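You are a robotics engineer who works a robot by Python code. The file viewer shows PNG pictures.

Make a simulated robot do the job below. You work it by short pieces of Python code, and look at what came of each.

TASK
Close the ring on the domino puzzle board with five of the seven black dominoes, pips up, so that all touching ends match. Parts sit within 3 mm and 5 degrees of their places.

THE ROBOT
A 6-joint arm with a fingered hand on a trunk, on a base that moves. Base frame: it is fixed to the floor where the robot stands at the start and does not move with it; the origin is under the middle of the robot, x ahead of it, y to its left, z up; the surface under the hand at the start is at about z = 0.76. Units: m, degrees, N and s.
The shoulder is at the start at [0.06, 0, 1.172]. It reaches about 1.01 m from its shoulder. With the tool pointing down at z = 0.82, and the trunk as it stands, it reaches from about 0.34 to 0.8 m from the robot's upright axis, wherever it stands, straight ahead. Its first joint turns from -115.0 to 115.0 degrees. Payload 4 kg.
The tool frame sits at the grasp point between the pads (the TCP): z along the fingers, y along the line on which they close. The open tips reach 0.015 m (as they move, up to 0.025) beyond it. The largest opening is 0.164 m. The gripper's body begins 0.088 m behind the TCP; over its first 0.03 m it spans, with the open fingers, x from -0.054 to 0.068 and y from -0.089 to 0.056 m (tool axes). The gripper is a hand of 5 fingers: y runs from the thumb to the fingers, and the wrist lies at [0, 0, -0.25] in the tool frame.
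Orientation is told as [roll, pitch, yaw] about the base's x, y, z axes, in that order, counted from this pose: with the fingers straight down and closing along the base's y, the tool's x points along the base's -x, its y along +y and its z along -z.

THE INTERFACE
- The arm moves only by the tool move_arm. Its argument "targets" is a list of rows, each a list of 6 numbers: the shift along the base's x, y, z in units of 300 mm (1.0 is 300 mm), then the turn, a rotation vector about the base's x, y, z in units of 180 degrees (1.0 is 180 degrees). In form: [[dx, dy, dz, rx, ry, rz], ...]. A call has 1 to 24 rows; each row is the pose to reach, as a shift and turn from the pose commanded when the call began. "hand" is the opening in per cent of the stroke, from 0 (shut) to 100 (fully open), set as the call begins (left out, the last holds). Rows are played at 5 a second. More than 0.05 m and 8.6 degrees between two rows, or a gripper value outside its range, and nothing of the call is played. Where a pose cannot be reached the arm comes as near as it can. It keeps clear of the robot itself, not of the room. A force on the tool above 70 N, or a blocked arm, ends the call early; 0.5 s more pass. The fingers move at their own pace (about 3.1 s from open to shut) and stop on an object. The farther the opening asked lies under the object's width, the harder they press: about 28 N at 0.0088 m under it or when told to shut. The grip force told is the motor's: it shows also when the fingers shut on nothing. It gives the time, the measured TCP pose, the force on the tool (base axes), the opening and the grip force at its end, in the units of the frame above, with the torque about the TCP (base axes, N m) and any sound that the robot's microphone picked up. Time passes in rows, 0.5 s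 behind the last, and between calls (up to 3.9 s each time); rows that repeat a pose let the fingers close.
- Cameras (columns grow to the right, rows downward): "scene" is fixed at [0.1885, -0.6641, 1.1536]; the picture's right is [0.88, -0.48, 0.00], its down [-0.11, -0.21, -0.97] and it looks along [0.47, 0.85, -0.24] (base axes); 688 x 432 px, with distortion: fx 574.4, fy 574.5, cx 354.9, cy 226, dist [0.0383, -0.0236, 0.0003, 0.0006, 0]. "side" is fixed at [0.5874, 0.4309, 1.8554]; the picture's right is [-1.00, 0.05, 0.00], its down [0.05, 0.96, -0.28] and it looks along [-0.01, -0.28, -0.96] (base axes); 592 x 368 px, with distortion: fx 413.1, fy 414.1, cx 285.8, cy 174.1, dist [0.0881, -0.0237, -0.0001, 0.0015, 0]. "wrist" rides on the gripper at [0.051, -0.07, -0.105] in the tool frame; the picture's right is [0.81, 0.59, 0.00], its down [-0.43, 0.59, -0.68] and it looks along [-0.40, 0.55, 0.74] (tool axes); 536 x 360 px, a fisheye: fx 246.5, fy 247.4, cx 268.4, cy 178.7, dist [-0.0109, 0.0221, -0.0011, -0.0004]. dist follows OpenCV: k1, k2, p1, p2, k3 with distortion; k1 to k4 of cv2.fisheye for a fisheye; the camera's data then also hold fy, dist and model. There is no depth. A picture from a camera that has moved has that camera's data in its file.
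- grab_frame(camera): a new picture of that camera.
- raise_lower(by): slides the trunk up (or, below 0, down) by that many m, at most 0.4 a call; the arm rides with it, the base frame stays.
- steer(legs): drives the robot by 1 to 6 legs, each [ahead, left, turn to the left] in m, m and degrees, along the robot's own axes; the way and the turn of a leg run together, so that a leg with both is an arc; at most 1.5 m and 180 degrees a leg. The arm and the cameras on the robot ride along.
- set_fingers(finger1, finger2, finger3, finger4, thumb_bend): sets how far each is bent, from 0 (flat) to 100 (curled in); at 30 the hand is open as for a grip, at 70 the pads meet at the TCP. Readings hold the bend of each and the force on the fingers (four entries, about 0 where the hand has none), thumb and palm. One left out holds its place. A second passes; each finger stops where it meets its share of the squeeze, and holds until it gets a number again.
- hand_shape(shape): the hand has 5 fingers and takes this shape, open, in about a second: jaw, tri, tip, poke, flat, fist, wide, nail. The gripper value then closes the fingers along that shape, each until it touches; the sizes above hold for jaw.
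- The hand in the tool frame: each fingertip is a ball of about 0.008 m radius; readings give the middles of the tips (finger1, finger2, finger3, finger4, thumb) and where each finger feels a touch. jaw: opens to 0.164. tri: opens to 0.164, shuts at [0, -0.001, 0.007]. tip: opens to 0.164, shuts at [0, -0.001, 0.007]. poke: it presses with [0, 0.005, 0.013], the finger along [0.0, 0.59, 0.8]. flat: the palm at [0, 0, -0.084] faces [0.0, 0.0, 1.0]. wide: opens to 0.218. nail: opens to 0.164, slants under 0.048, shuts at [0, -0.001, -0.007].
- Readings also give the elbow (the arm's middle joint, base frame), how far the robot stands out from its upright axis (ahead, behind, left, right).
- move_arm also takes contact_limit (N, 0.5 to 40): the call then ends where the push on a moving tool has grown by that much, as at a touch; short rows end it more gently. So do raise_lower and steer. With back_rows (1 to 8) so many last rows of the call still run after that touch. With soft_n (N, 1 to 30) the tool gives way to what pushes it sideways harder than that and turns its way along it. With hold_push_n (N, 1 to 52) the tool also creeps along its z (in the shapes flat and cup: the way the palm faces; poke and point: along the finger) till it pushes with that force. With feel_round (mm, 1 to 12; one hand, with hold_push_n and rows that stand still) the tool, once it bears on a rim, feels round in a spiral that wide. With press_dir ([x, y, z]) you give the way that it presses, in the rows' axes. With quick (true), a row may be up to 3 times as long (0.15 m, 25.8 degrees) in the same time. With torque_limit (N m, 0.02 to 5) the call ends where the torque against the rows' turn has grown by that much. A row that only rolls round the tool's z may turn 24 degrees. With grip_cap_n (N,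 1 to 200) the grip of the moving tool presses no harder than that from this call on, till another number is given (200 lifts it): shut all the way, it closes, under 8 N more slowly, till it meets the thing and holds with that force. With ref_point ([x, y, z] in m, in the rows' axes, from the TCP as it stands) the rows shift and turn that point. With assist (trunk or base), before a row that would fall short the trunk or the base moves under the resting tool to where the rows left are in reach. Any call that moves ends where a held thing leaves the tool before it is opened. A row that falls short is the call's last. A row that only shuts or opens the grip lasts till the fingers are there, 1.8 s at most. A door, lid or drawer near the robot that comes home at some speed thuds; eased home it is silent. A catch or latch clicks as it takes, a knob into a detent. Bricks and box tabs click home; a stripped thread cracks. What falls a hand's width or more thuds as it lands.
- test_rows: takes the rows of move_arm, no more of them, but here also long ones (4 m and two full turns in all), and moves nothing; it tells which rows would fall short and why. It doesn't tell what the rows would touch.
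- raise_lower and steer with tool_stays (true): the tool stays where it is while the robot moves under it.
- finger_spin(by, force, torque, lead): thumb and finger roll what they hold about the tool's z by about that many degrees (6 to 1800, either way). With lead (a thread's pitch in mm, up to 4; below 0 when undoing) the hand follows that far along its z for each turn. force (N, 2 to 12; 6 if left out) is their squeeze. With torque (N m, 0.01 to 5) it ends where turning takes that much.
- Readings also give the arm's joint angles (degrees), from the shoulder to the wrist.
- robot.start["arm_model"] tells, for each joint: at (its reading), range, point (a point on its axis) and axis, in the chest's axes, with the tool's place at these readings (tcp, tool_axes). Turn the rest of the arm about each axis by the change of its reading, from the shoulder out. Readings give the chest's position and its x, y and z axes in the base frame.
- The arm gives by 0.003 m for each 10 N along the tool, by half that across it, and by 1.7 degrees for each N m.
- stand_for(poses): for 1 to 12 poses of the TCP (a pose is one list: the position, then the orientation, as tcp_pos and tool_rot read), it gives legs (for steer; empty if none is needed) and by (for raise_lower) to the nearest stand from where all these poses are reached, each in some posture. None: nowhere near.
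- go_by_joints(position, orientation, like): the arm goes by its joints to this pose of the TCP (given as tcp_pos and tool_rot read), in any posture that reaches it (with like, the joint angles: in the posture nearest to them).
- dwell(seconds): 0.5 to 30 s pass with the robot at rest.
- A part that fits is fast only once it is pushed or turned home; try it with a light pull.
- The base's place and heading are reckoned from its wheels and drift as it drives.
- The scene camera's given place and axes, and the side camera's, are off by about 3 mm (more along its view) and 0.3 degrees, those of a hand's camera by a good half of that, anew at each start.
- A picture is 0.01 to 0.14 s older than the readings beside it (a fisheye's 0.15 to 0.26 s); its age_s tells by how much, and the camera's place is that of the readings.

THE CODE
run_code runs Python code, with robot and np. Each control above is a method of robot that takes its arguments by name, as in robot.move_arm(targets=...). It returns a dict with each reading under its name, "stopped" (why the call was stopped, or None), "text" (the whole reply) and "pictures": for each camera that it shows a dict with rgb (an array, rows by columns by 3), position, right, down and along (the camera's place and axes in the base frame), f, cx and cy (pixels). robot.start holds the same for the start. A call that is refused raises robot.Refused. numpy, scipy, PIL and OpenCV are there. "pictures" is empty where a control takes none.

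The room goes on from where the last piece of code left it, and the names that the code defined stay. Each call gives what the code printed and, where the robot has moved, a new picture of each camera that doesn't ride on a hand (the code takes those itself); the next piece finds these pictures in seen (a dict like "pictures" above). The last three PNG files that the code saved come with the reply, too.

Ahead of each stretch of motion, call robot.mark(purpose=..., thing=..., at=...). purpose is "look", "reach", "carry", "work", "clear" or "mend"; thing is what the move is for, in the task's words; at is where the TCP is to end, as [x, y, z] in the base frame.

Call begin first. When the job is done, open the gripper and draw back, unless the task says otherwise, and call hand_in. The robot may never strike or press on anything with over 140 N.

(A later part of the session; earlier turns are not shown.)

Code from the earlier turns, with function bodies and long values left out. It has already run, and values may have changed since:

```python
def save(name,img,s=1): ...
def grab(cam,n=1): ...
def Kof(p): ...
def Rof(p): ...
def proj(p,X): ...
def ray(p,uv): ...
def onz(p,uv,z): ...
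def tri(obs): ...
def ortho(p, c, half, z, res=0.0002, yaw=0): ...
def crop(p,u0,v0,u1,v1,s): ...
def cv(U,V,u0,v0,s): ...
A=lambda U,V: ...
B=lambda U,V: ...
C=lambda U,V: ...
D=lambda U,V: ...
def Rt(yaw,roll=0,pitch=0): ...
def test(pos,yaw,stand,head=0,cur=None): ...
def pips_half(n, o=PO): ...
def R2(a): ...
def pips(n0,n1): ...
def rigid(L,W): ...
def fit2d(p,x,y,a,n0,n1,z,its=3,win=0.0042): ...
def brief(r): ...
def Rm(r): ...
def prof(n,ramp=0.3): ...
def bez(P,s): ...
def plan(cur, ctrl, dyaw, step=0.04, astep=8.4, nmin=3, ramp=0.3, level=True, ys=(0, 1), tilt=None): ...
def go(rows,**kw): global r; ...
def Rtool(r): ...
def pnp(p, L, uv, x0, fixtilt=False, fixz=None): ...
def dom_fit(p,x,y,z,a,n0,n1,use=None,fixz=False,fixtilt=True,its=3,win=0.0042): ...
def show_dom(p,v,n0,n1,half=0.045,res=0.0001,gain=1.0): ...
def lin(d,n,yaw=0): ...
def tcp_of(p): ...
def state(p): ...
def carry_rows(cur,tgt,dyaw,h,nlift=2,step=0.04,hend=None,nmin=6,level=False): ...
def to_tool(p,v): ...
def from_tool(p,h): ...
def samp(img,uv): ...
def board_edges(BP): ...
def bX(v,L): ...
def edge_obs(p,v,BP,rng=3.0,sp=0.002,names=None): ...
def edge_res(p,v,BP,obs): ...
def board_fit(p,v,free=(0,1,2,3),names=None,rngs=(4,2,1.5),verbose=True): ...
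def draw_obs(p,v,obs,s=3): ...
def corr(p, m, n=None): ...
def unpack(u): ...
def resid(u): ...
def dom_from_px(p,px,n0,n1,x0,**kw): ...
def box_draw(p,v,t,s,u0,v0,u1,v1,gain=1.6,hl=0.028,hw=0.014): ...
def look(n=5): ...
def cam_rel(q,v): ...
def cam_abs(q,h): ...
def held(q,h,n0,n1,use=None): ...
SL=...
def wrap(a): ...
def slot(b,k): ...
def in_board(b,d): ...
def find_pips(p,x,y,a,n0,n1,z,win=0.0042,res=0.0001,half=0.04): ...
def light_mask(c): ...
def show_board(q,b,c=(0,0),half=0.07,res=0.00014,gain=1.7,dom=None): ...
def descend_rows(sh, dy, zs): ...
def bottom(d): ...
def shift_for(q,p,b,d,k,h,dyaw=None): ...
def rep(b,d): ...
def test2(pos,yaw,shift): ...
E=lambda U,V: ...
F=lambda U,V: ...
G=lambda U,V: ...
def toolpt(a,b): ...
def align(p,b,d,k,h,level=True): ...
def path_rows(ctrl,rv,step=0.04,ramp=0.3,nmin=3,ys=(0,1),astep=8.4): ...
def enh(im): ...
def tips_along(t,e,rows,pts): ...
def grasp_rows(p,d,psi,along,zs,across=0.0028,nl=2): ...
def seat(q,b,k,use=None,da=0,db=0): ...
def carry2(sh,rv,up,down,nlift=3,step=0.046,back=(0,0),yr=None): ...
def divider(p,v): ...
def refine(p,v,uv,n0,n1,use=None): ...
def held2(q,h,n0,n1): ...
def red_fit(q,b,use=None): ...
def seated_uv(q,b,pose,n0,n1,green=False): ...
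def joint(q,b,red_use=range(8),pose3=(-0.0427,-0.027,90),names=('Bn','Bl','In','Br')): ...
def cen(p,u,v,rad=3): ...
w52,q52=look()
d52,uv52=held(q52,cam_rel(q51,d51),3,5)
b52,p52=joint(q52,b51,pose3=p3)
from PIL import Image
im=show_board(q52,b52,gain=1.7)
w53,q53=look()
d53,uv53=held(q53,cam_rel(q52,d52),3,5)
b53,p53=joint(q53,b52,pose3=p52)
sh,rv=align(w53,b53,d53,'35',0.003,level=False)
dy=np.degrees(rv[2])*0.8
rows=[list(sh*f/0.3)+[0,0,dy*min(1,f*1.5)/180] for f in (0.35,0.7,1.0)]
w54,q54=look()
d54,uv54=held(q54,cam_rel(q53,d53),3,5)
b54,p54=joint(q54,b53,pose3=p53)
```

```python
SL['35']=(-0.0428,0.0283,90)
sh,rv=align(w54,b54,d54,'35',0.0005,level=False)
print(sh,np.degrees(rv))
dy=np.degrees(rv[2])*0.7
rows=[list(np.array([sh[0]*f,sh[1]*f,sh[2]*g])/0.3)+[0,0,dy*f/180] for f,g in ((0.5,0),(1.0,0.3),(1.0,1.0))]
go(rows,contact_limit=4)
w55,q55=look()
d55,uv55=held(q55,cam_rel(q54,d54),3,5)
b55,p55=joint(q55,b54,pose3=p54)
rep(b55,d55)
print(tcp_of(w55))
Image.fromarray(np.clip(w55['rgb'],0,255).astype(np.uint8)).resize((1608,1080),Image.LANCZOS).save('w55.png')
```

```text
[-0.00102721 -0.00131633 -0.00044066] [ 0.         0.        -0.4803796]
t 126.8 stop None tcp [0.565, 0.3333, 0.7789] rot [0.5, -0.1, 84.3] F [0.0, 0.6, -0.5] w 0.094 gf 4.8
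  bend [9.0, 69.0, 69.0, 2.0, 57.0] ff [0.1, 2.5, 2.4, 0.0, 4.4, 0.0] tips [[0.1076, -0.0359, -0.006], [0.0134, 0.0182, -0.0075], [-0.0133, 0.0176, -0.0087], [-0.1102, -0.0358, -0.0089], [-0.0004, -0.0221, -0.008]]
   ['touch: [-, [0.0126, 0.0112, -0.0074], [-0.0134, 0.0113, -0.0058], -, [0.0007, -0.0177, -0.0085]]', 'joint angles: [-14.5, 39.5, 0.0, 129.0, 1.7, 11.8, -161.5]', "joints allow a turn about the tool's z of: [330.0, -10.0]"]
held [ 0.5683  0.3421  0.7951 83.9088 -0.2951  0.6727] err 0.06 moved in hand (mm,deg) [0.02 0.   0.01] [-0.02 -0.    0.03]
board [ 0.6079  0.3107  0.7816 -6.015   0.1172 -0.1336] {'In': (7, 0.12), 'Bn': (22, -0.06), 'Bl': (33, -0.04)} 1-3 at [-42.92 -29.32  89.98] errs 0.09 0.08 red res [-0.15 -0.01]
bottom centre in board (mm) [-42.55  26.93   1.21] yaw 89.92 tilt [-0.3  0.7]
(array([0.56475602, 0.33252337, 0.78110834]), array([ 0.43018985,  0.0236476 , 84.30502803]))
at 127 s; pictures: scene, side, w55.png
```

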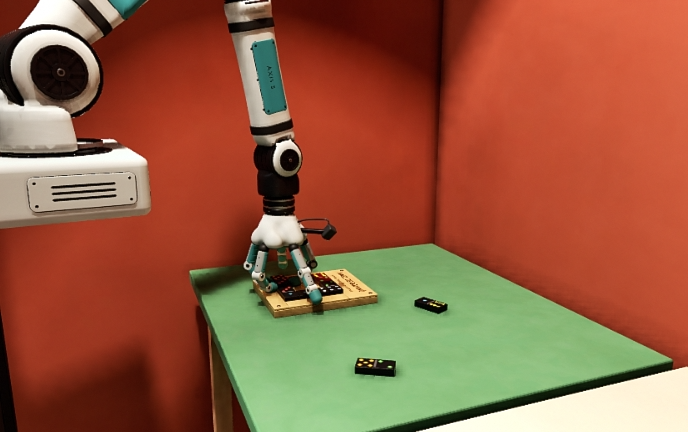

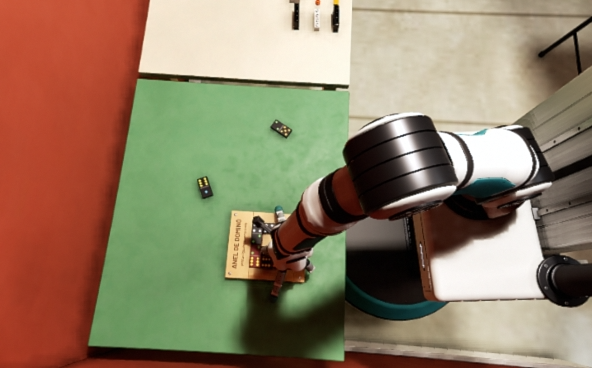

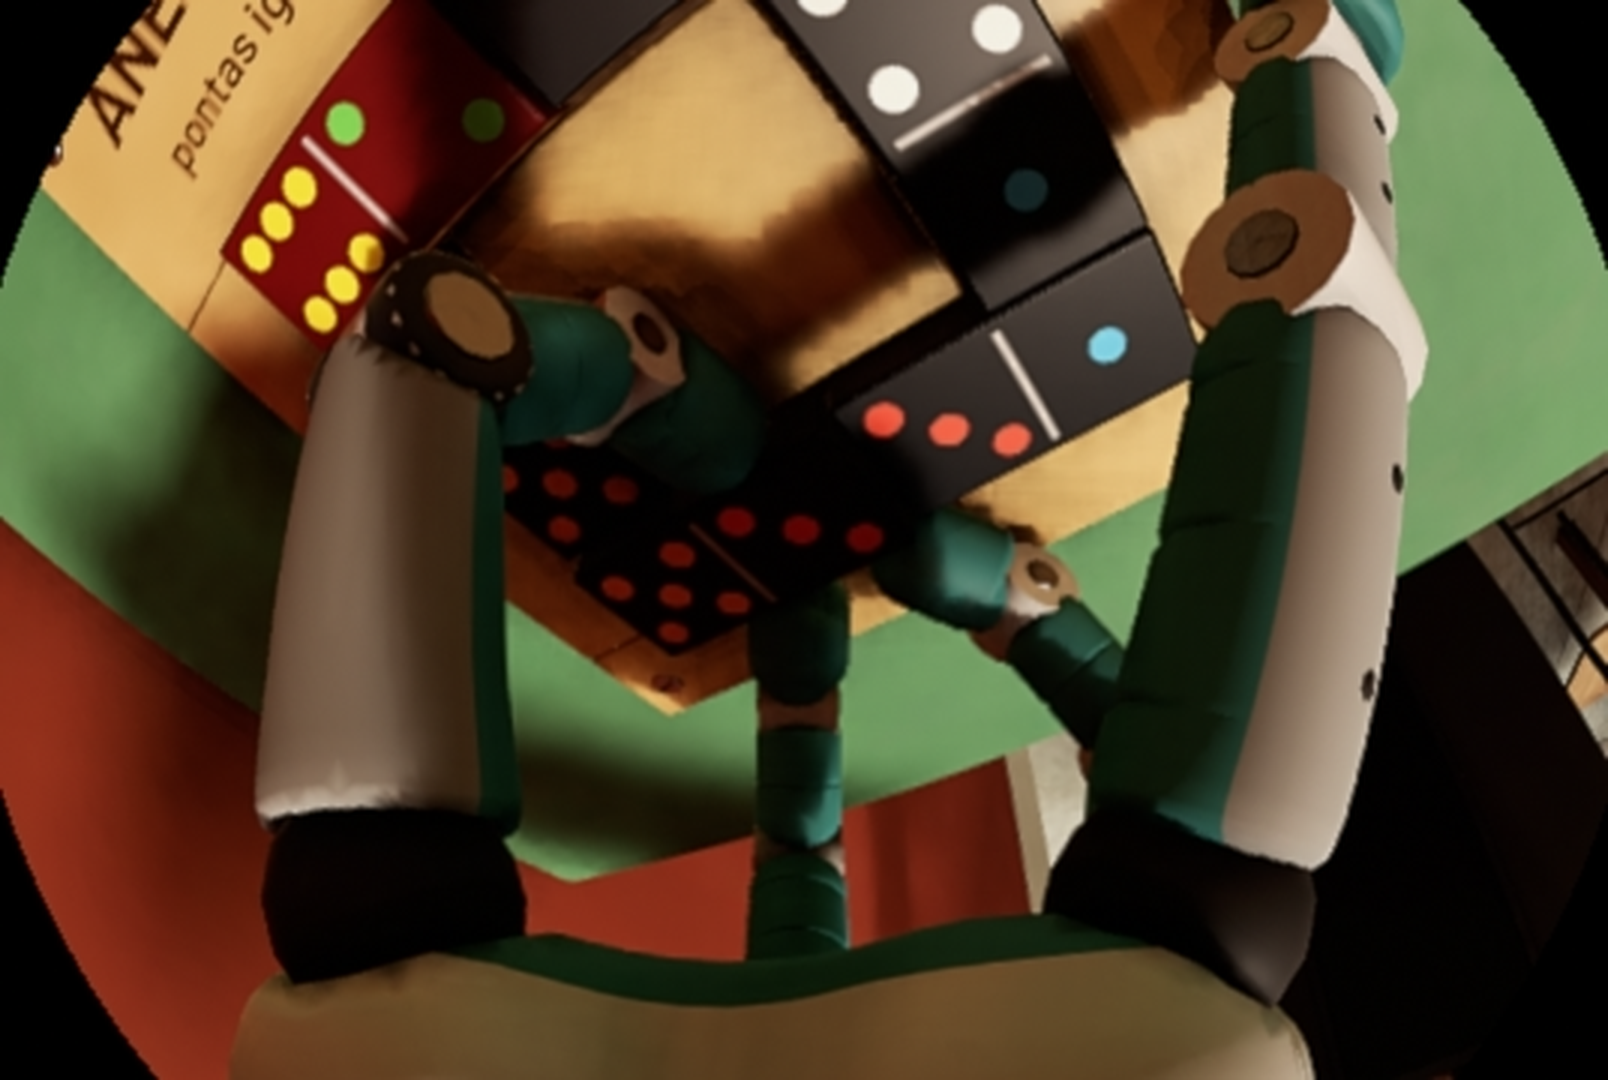

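```python
wp=[(-0.0001,0.0007,-0.0002),(-0.0002,0.0012,-0.0006),(-0.0002,0.0012,-0.0013),(-0.0002,0.0012,-0.002)]
rows=[list(Rt(b55[3]).apply(w)/0.3)+[0,0,0] for w in wp]
go(rows,contact_limit=2.5)
w56,q56=look()
d56,uv56=held(q56,cam_rel(q55,d55),3,5)
b56,p56=joint(q56,b55,pose3=p55)
rep(b56,d56)
print(tcp_of(w56))
Image.fromarray(np.clip(w56['rgb'],0,255).astype(np.uint8)).resize((1608,1080),Image.LANCZOS).save('w56.png')
```

```text
t 128.4 stop stopped in row 4: the force on the tool changed by as much as was asked; the commanded pose now lies on the row's line, as far along as the tool got tcp [0.5646, 0.333, 0.7786] rot [0.5, -0.1, 84.3] F [-0.3, -0.1, 0.5] w 0.0937 gf 4.6
  bend [10.0, 69.0, 69.0, 2.0, 57.0] ff [0.0, 2.3, 2.8, 0.0, 4.4, 0.1] tips [[0.1084, -0.036, -0.0059], [0.0134, 0.0182, -0.0075], [-0.0133, 0.0176, -0.0087], [-0.1102, -0.0358, -0.0089], [-0.0004, -0.0221, -0.008]]
   ['touch: [-, [0.0132, 0.0114, -0.0075], [-0.0129, 0.0118, -0.0044], -, [0.0005, -0.0168, -0.0079]]', 'joint angles: [-14.6, 39.8, 0.0, 129.0, 1.8, 11.5, -161.4]', "joints allow a turn about the tool's z of: [330.0, -10.0]", "stopped in row 4: the force on the tool changed by as much as was asked; the commanded pose now lies on the row's line, as far along as the tool got"]
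held [ 0.5689  0.3442  0.7914 83.9277 -0.2099  0.4881] err 0.06 moved in hand (mm,deg) [ 0.01 -0.08  0.12] [ 0.1   0.06 -0.13]
board [ 0.6096  0.3121  0.7788 -6.1324  0.1966 -0.1122] {'In': (7, 0.13), 'Bn': (21, -0.06), 'Bl': (31, -0.02)} 1-3 at [-42.94 -29.36  89.92] errs 0.09 0.08 red res [-0.16  0.  ]
bottom centre in board (mm) [-43.84  27.51   0.35] yaw 90.06 tilt [-0.2  0.5]
(array([0.56530423, 0.33482575, 0.7772856 ]), array([ 0.4534739 , -0.03046398, 84.22112551]))
at 128 s; pictures: scene, side, w56.png
```

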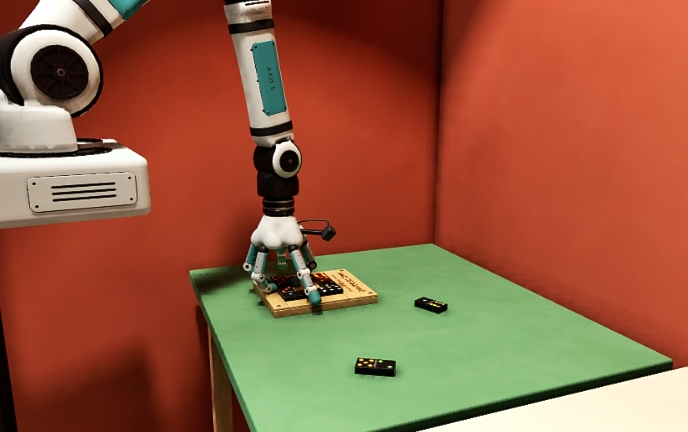

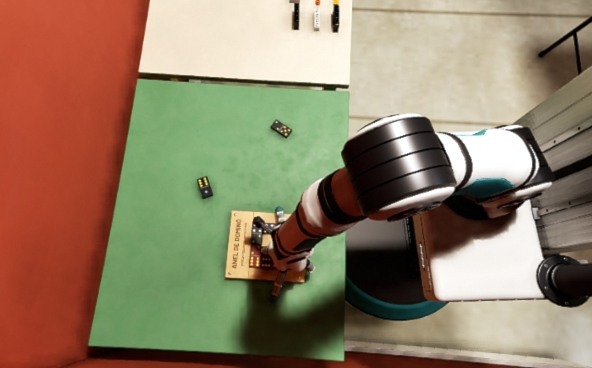

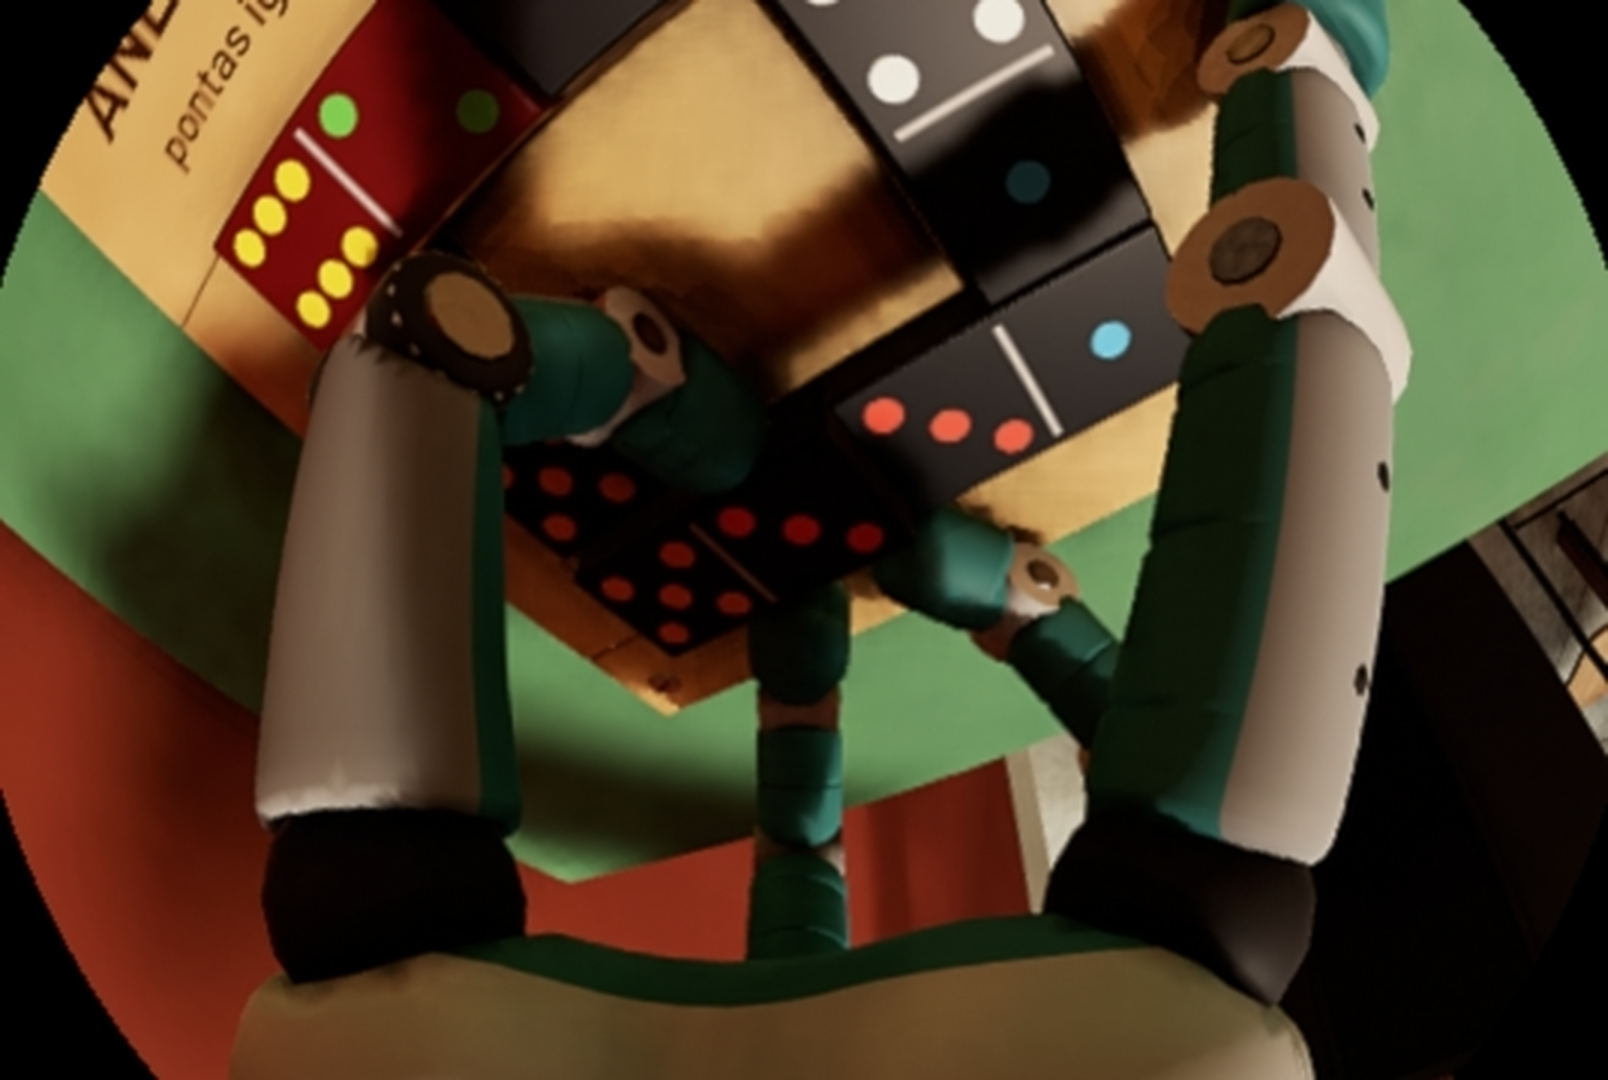

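```python
wp=[(0.0005,0.0003,0.0001),(0.0009,0.0006,0.0001)]
rows=[list(Rt(b56[3]).apply(w)/0.3)+[0,0,0] for w in wp]
go(rows,contact_limit=4)
w57,q57=look()
d57,uv57=held(q57,cam_rel(q56,d56),3,5)
b57,p57=joint(q57,b56,pose3=p56)
rep(b57,d57)
print(tcp_of(w57))
Image.fromarray(np.clip(w57['rgb'],0,255).astype(np.uint8)).resize((1608,1080),Image.LANCZOS).save('w57.png')
```

```text
t 129.2 stop None tcp [0.5659, 0.3349, 0.7779] rot [0.5, -0.1, 84.3] F [-0.4, 1.1, -0.4] w 0.0954 gf 4.6
  bend [9.0, 69.0, 69.0, 2.0, 57.0] ff [0.0, 2.4, 2.3, 0.0, 4.2, 0.0] tips [[0.1092, -0.0347, -0.007], [0.0134, 0.0182, -0.0075], [-0.0133, 0.0176, -0.0087], [-0.1102, -0.0358, -0.0089], [-0.0004, -0.0221, -0.008]]
   ['touch: [-, [0.0134, 0.0116, -0.0069], [-0.013, 0.0123, -0.0065], -, [0.0005, -0.016, -0.008]]', 'joint angles: [-14.7, 39.9, 0.0, 128.8, 1.8, 11.7, -161.3]', "joints allow a turn about the tool's z of: [330.0, -10.0]"]
held [ 0.5685  0.3435  0.7928 84.0992 -0.2092  0.5081] err 0.06 moved in hand (mm,deg) [ 0.01 -0.08  0.05] [ 0.12 -0.01  0.02]
board [ 0.6094  0.3114  0.7801 -6.0422  0.1678 -0.0931] {'In': (11, 0.15), 'Bn': (23, -0.07), 'Bl': (31, -0.03)} 1-3 at [-42.97 -29.31  89.9 ] errs 0.09 0.07 red res [-0.19 -0.  ]
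bottom centre in board (mm) [-43.92  27.56   0.4 ] yaw 90.14 tilt [-0.2  0.5]
(array([0.56493833, 0.33417458, 0.77859841]), array([ 0.46300207, -0.02958689, 84.26815808]))
at 129 s; pictures: scene, side, w57.png
```

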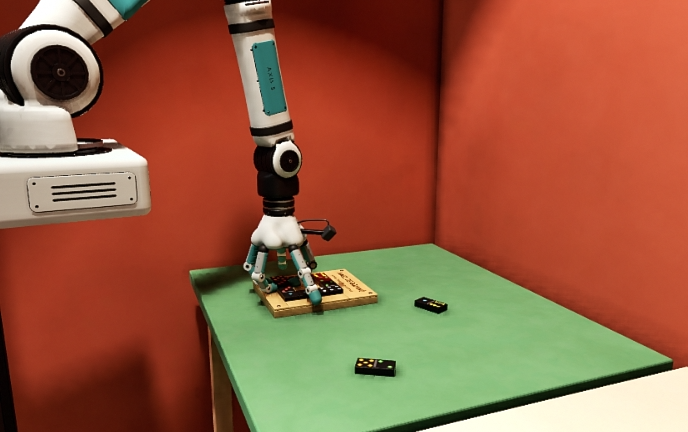

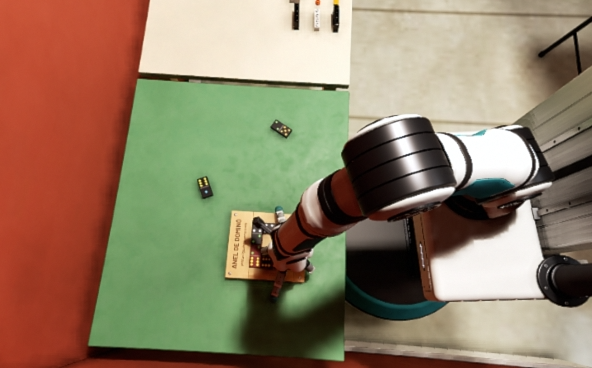

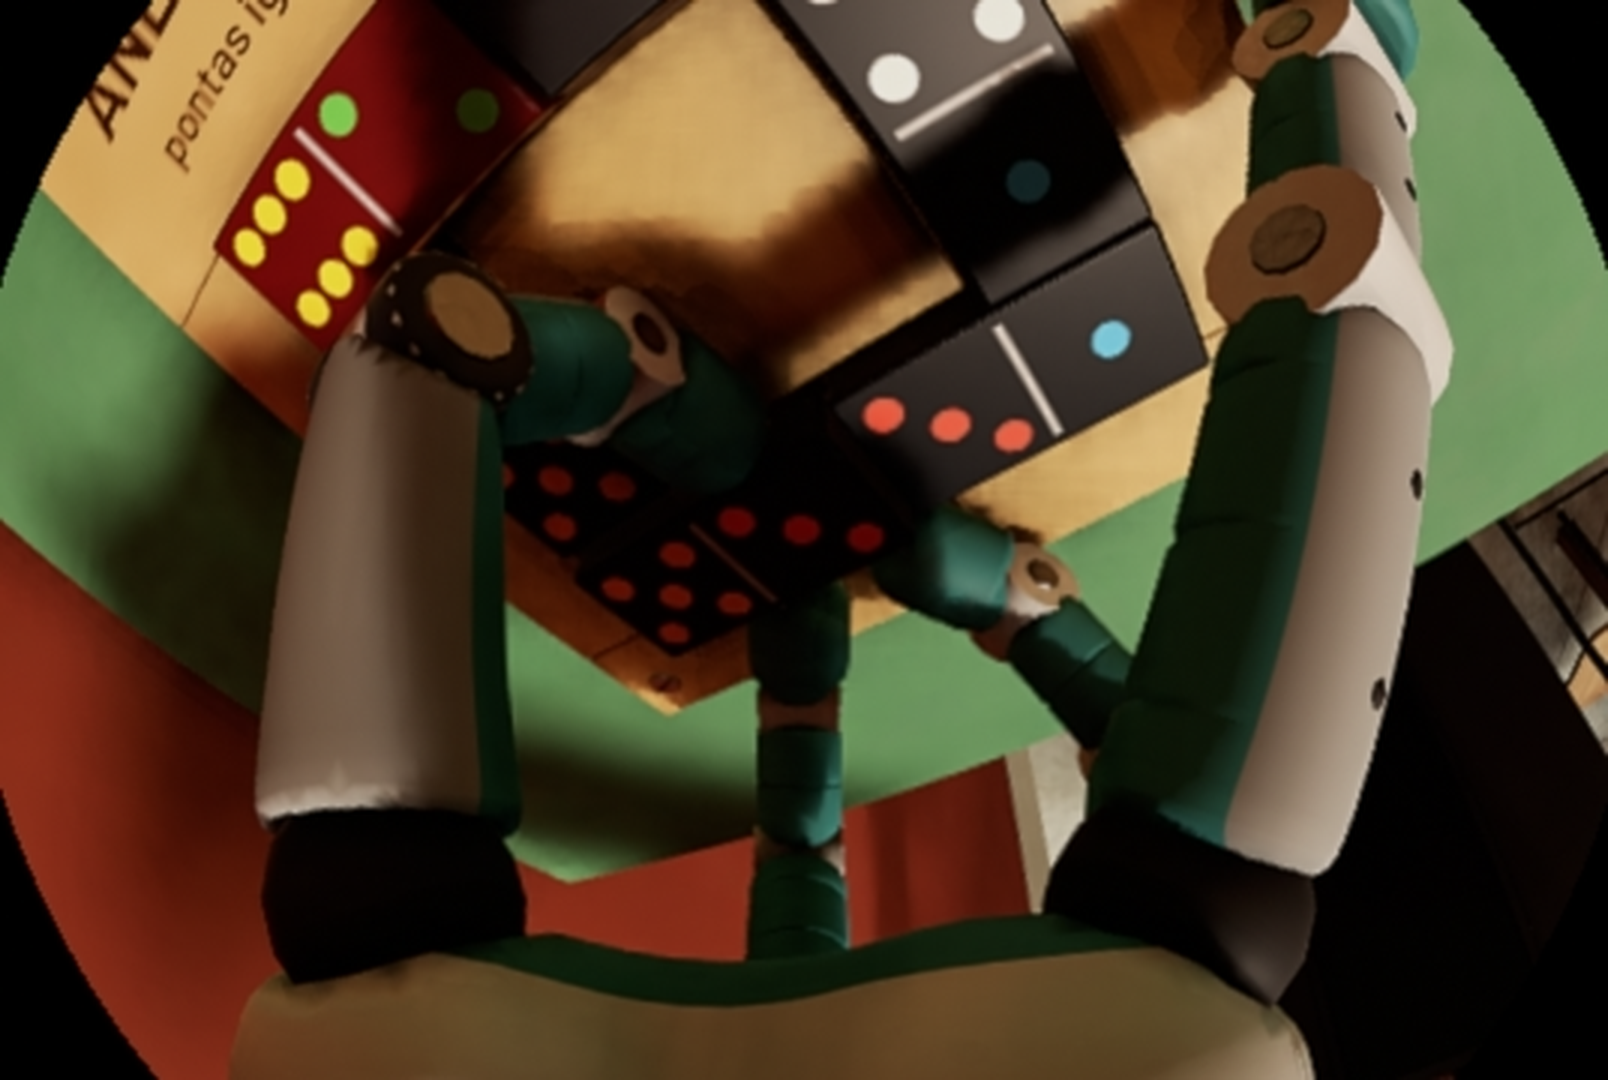

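```python
wp=[(0.0004,0.0002,0.0003),(0.0008,0.0004,0.0003)]
rows=[list(Rt(b57[3]).apply(w)/0.3)+[0,0,0] for w in wp]
go(rows,contact_limit=4)
w58,q58=look()
d58,uv58=held(q58,cam_rel(q57,d57),3,5)
b58,p58=joint(q58,b57,pose3=p57)
rep(b58,d58)
print(tcp_of(w58))
Image.fromarray(np.clip(w58['rgb'],0,255).astype(np.uint8)).resize((1608,1080),Image.LANCZOS).save('w58.png')
```

```text
t 130.0 stop None tcp [0.5663, 0.3348, 0.778] rot [0.5, -0.1, 84.3] F [0.1, 0.1, -0.2] w 0.0954 gf 4.5
  bend [9.0, 69.0, 69.0, 2.0, 57.0] ff [0.1, 2.3, 2.1, 0.0, 4.2, 0.0] tips [[0.1092, -0.0347, -0.007], [0.0134, 0.0182, -0.0075], [-0.0133, 0.0176, -0.0087], [-0.1102, -0.0358, -0.0089], [-0.0004, -0.0221, -0.008]]
   ['touch: [-, [0.0134, 0.0122, -0.0074], [-0.0128, 0.0106, -0.0059], -, [-0.0003, -0.0169, -0.0079]]', 'joint angles: [-14.6, 39.9, 0.0, 128.8, 1.8, 11.7, -161.3]', "joints allow a turn about the tool's z of: [330.0, -10.0]"]
held [ 0.5689  0.3434  0.7929 84.2507 -0.166   0.7549] err 0.06 moved in hand (mm,deg) [-0.05  0.02 -0.06] [0.16 0.05 0.25]
board [ 0.6087  0.3105  0.7801 -6.1089  0.1714 -0.1214] {'In': (10, 0.15), 'Bn': (24, -0.02), 'Bl': (31, -0.03)} 1-3 at [-42.91 -29.35  89.93] errs 0.1 0.08 red res [-0.19 -0.  ]
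bottom centre in board (mm) [-43.04  28.3    0.53] yaw 90.36 tilt [-0.2  0.8]
(array([0.56536622, 0.33397455, 0.7787856 ]), array([ 0.45192166, -0.03013506, 84.26292131]))
at 130 s; pictures: scene, side, w58.png
```

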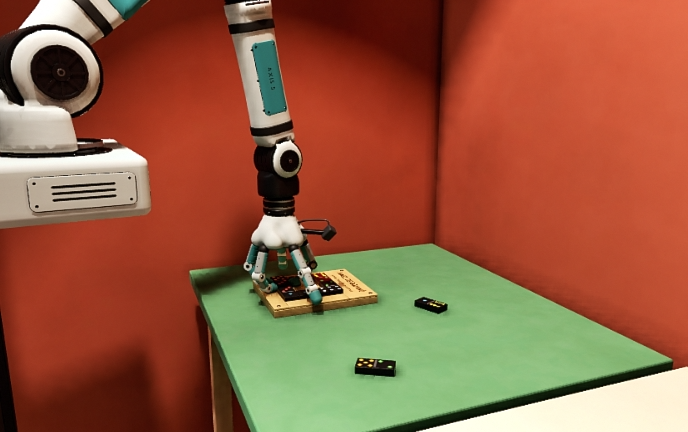

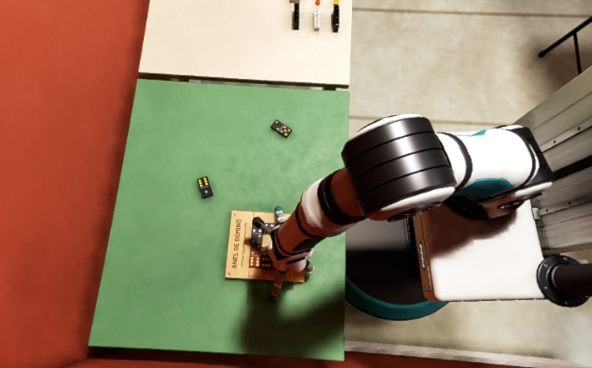

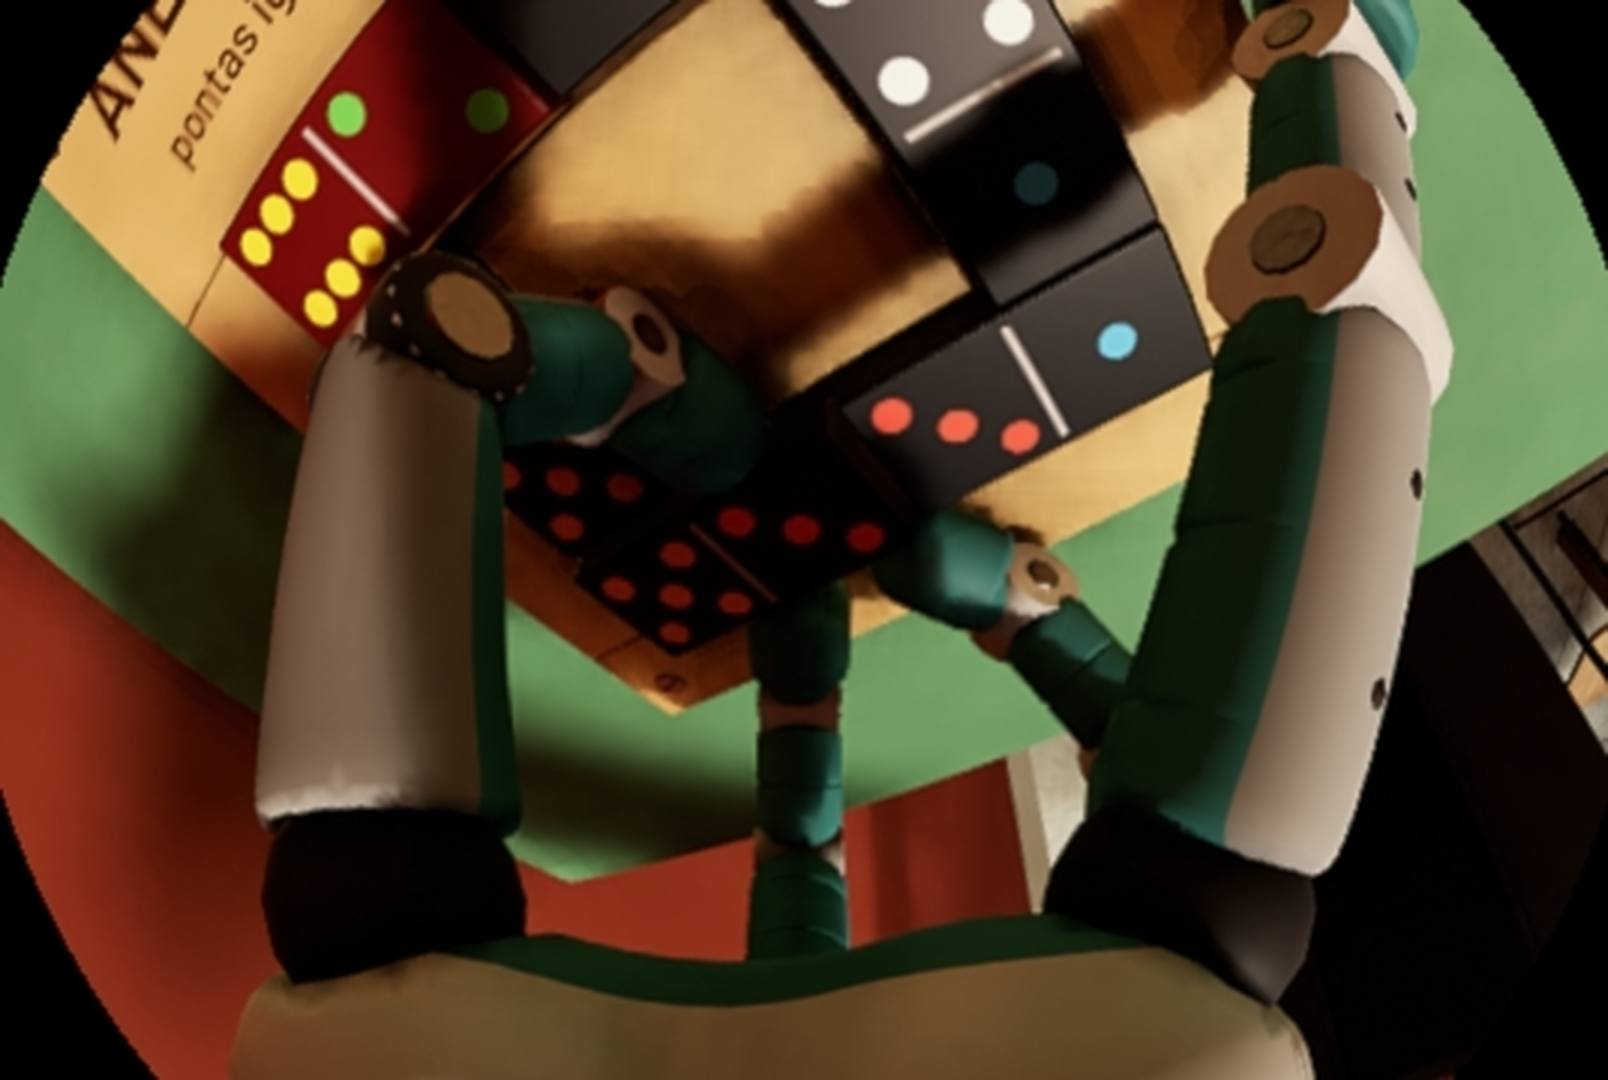

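```python
robot.mark(purpose='clear',thing='black domino 3-5',at=[0.566,0.335,0.803])
go([[0,0,z/0.3,0,0,0] for z in (0.0001,0.0003,0.0006,0.002,0.008,0.017,0.025)],hand=22)
w59,q59=look()
Image.fromarray(np.clip(w59['rgb'],0,255).astype(np.uint8)).resize((1608,1080),Image.LANCZOS).save('w59.png')
try:
    b59,p59=joint(q59,b58,pose3=p58)
    for k in ('35','13','14','65'):
        try: print(k,seat(q59,b59,k))
        except Exception as e: print(k,'fail',e)
except Exception as e: print('fail',e)
```

```text
t 132.4 stop None tcp [0.5681, 0.3332, 0.8015] rot [0.5, -0.2, 84.3] F [-0.6, -0.4, 0.3] w 0.0363 gf 0.0
  bend [0.0, 67.0, 66.0, 0.0, 55.0] ff [0.0, 0.1, 0.0, 0.1, 0.0, 0.0] tips [[0.1128, -0.0358, -0.0106], [0.0148, 0.021, -0.0077], [-0.0157, 0.0222, -0.0068], [-0.1112, -0.0354, -0.0095], [-0.0002, -0.0263, -0.0075]]
   ['joint angles: [-14.6, 35.8, 0.0, 129.9, 1.4, 14.7, -161.0]', "joints allow a turn about the tool's z of: [330.0, -10.0]"]
board [ 0.6093  0.3123  0.7811 -6.1002  0.1274 -0.0806] {'In': (16, 0.16), 'Bn': (40, -0.06), 'Bl': (30, -0.03), 'Br': (19, 0.0)} 1-3 at [-42.96 -29.41  90.05] errs 0.43 0.1 red res [-0.11 -0.07]
35 err 4.48 bottom centre in board (mm) [-61.08  35.63 -22.63] yaw 85.24 tilt [40.   5.9]
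35 [ 0.5603455   0.35367685  0.76779888 79.14094426 39.97005287  5.87307177]
13 err 0.04 bottom centre in board (mm) [-42.68 -29.14  -3.7 ] yaw 89.16 tilt [-1.4 -1.7]
13 [ 0.56343744  0.28750042  0.78952564 83.05648487 -1.42170992 -1.66045853]
14 err 3.85 bottom centre in board (mm) [  4.61 -32.4   86.08] yaw 74.01 tilt [88.6 66.3]
14 [ 0.62181208  0.27500086  0.86719588 67.90840847 88.59176622 66.28627006]
65 err 6.3 bottom centre in board (mm) [  0.81  38.24 -20.49] yaw -156.9 tilt [33.4  5. ]
65 [  0.61137608   0.35643992   0.77087826 196.99607788  33.41180199   5.04612103]
at 132 s; pictures: scene, side, w59.png
```

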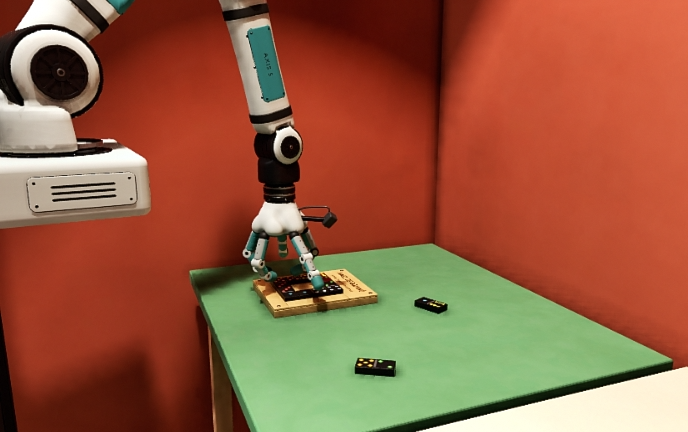

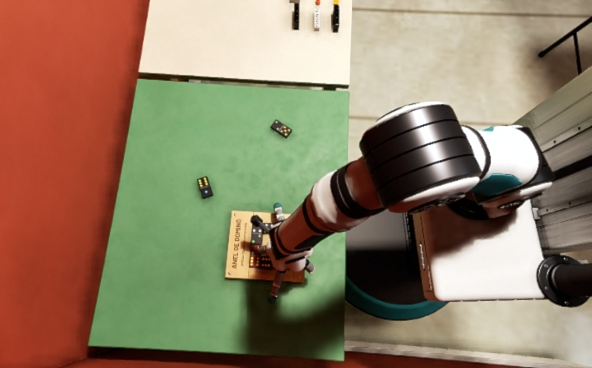

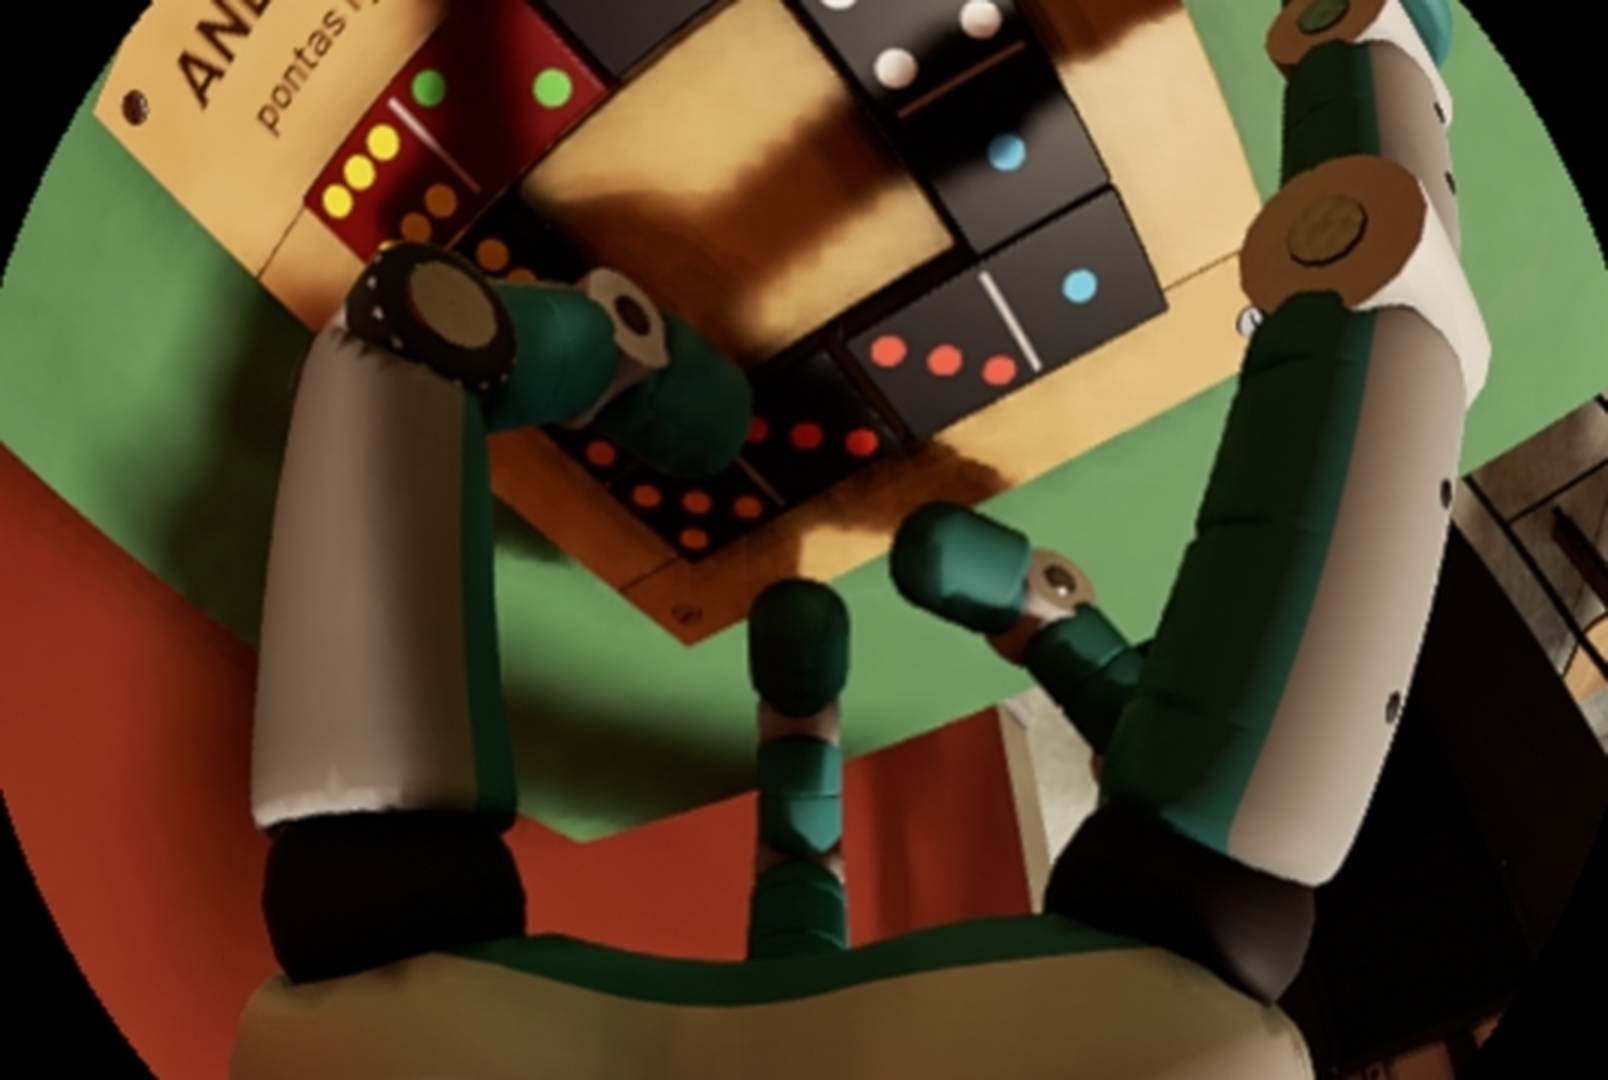

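```python
import itertools,io,contextlib
res=[]
for use in itertools.combinations(range(8),6):
    buf=io.StringIO()
    try:
        with contextlib.redirect_stdout(buf):
            v=seat(q59,b59,'35',use=list(use))
        s=buf.getvalue().strip()
        res.append((float(s.split()[1]),use,s))
    except Exception as e: pass
res.sort()
for x in res[:3]: print(x)
save('ov59.png',show_board(q59,b59,gain=1.7))
```

```text
at 132 s; pictures: ov59.png
```

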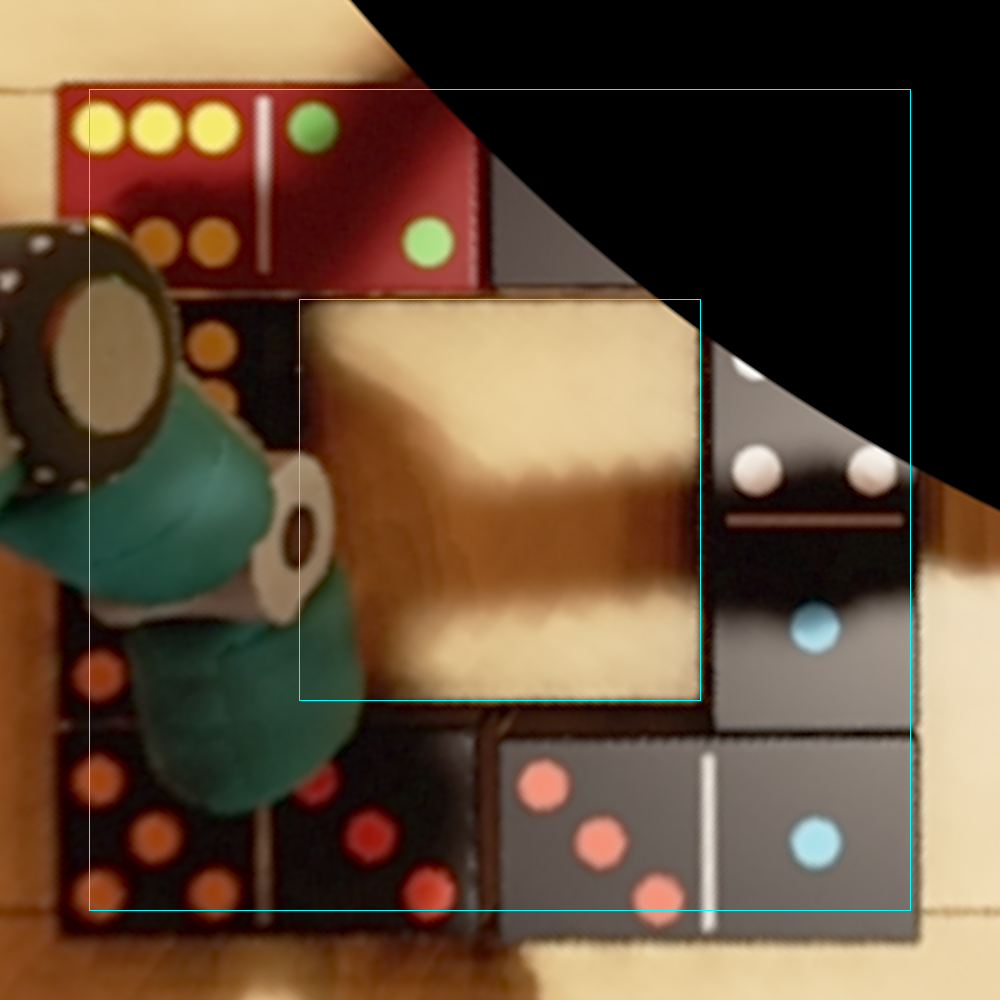

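```python
import traceback
try:
    print(seat(q59,b59,'35',use=[0,1,3,4,5,6]))
except Exception as e:
    traceback.print_exc()
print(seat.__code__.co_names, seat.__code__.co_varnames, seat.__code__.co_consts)
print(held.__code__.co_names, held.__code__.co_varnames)
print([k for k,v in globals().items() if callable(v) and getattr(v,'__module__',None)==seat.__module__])
```

```text
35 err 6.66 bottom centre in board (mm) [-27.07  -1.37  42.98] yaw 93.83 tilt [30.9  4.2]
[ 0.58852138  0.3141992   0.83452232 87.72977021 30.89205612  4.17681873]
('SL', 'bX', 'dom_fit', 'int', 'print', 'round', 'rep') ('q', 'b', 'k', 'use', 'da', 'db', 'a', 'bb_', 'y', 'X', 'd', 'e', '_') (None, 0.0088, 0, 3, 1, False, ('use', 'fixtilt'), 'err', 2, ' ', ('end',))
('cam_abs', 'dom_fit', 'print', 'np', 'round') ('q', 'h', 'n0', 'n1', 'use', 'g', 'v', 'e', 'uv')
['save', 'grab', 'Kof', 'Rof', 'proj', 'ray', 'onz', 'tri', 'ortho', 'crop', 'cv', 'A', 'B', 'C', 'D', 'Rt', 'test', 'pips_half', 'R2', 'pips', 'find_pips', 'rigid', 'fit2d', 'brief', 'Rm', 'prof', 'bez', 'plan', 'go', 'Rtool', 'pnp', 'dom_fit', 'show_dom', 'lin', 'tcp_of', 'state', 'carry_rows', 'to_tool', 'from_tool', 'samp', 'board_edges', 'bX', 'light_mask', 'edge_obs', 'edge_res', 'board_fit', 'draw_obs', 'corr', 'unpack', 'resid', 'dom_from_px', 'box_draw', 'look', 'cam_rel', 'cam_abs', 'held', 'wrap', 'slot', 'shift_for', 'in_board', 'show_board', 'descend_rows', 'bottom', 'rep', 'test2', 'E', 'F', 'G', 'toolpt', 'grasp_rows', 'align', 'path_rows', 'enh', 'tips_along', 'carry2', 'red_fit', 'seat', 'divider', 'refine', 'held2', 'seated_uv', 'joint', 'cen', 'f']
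at 132 s; pictures: none, as the robot has not moved
```

```python
P=np.array(pips(3,5)); print(P)
```

```text
[[-0.02154  0.00754]
 [-0.014    0.     ]
 [-0.00646 -0.00754]
 [ 0.00646 -0.00754]
 [ 0.00646  0.00754]
 [ 0.02154 -0.00754]
 [ 0.02154  0.00754]
 [ 0.014    0.     ]]
at 132 s; pictures: none, as the robot has not moved
```

```python
from scipy.optimize import least_squares
def centroid(img,u,v,rad=7):
    # local blob centroid on red channel, half-max
    u0,v0=int(round(u)),int(round(v))
    sub=img[v0-rad:v0+rad+1,u0-rad:u0+rad+1,0].astype(float)
    bg=np.percentile(sub,15); pk=sub[rad-1:rad+2,rad-1:rad+2].mean()
    wgt=np.clip((sub-bg)/(pk-bg)*2-0.5,0,1)
    yy,xx=np.mgrid[-rad:rad+1,-rad:rad+1]
    wgt*= (xx**2+yy**2<=rad**2)
    return np.array([u0+(wgt*xx).sum()/wgt.sum(),v0+(wgt*yy).sum()/wgt.sum()])
guess=np.array([(861,442),(806,435),(747,507),(647,496),(693,538),(696,502)])/3-1/3
uv=np.array([centroid(q59['rgb'],*g) for g in guess])
idx=[0,1,4,5,6,7]
def model(x,idx):
    a,b_,h,yaw=x
    c,s=np.cos(np.radians(yaw)),np.sin(np.radians(yaw))
    L=np.array([[a+c*p[0]-s*p[1],b_+s*p[0]+c*p[1],h+0.0123] for p in P[idx]])
    return np.array(proj(q59,bX(b59,L)))
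print(uv); print(model([-0.043,0.0285,-0.0035,90],list(range(8))))
s=least_squares(lambda x:(model(x,idx)-uv).ravel(),[-0.043,0.0285,-0.0035,90],x_scale=[1e-3,1e-3,1e-3,1])
print(s.x*[1e3,1e3,1e3,1],np.sqrt(np.mean(s.fun**2)))
s=least_squares(lambda x:(model([x[0],x[1],-0.0035,x[2]],idx)-uv).ravel(),[-0.043,0.0285,90],x_scale=[1e-3,1e-3,1])
print(s.x*[1e3,1e3,1],np.sqrt(np.mean(s.fun**2)))
```

```text
[[287.07233231 146.91773946]
 [268.48195654 144.75405901]
 [248.73631248 168.6290854 ]
 [215.01990974 164.95757415]
 [230.82743246 179.19060228]
 [231.80298496 166.96846647]]
[[287.61095164 148.36499203]
 [269.46426674 145.88419311]
 [251.01938831 143.49015417]
 [233.89549742 154.15152365]
 [249.65213907 169.75786354]
 [215.69966991 165.71268077]
 [231.54592465 180.11055776]
 [232.63269977 167.71907012]]
[-42.01168402  28.3543938   -3.40304101  90.34872964] 0.1373936814887027
[-42.06920135  28.40595236  90.33948007] 0.13831590921098436
at 132 s; pictures: none, as the robot has not moved
```

```python
def mk(pts): return [[x/0.3,y/0.3,z/0.3,0,0,a/180] for x,y,z,a in pts]
A1=[(0,0,0.008,0),(0,-0.001,0.022,0),(0,-0.004,0.040,0),(0,-0.010,0.056,0)]
A2=[(0,-0.008,0.010,0),(-0.001,-0.024,0.025,0),(-0.003,-0.046,0.040,0),(-0.005,-0.072,0.053,0),(-0.007,-0.098,0.063,0),(-0.009,-0.120,0.070,0),(-0.010,-0.134,0.074,0),(-0.010,-0.140,0.075,0)]
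allr=A1+[(x+A1[-1][0],y+A1[-1][1],z+A1[-1][2],a) for x,y,z,a in A2]
print(robot.test_rows(targets=mk(allr))['text'])
```

```text
would fall short: row 10, 11, 12 (row 10: joint 6 at its end (1 is at the shoulder); short by 0.024 m and 2.0 degrees; the last pose is in reach with the trunk moved by 0.15 m; with assist the robot looks for a place from which the rows are in reach)
fingertips at the last pose, as now bent (base frame): [[0.582, 0.068, 0.944], [0.535, 0.171, 0.942], [0.538, 0.201, 0.941], [0.604, 0.291, 0.943], [0.583, 0.182, 0.942]]
at 132 s; pictures: scene, side
```

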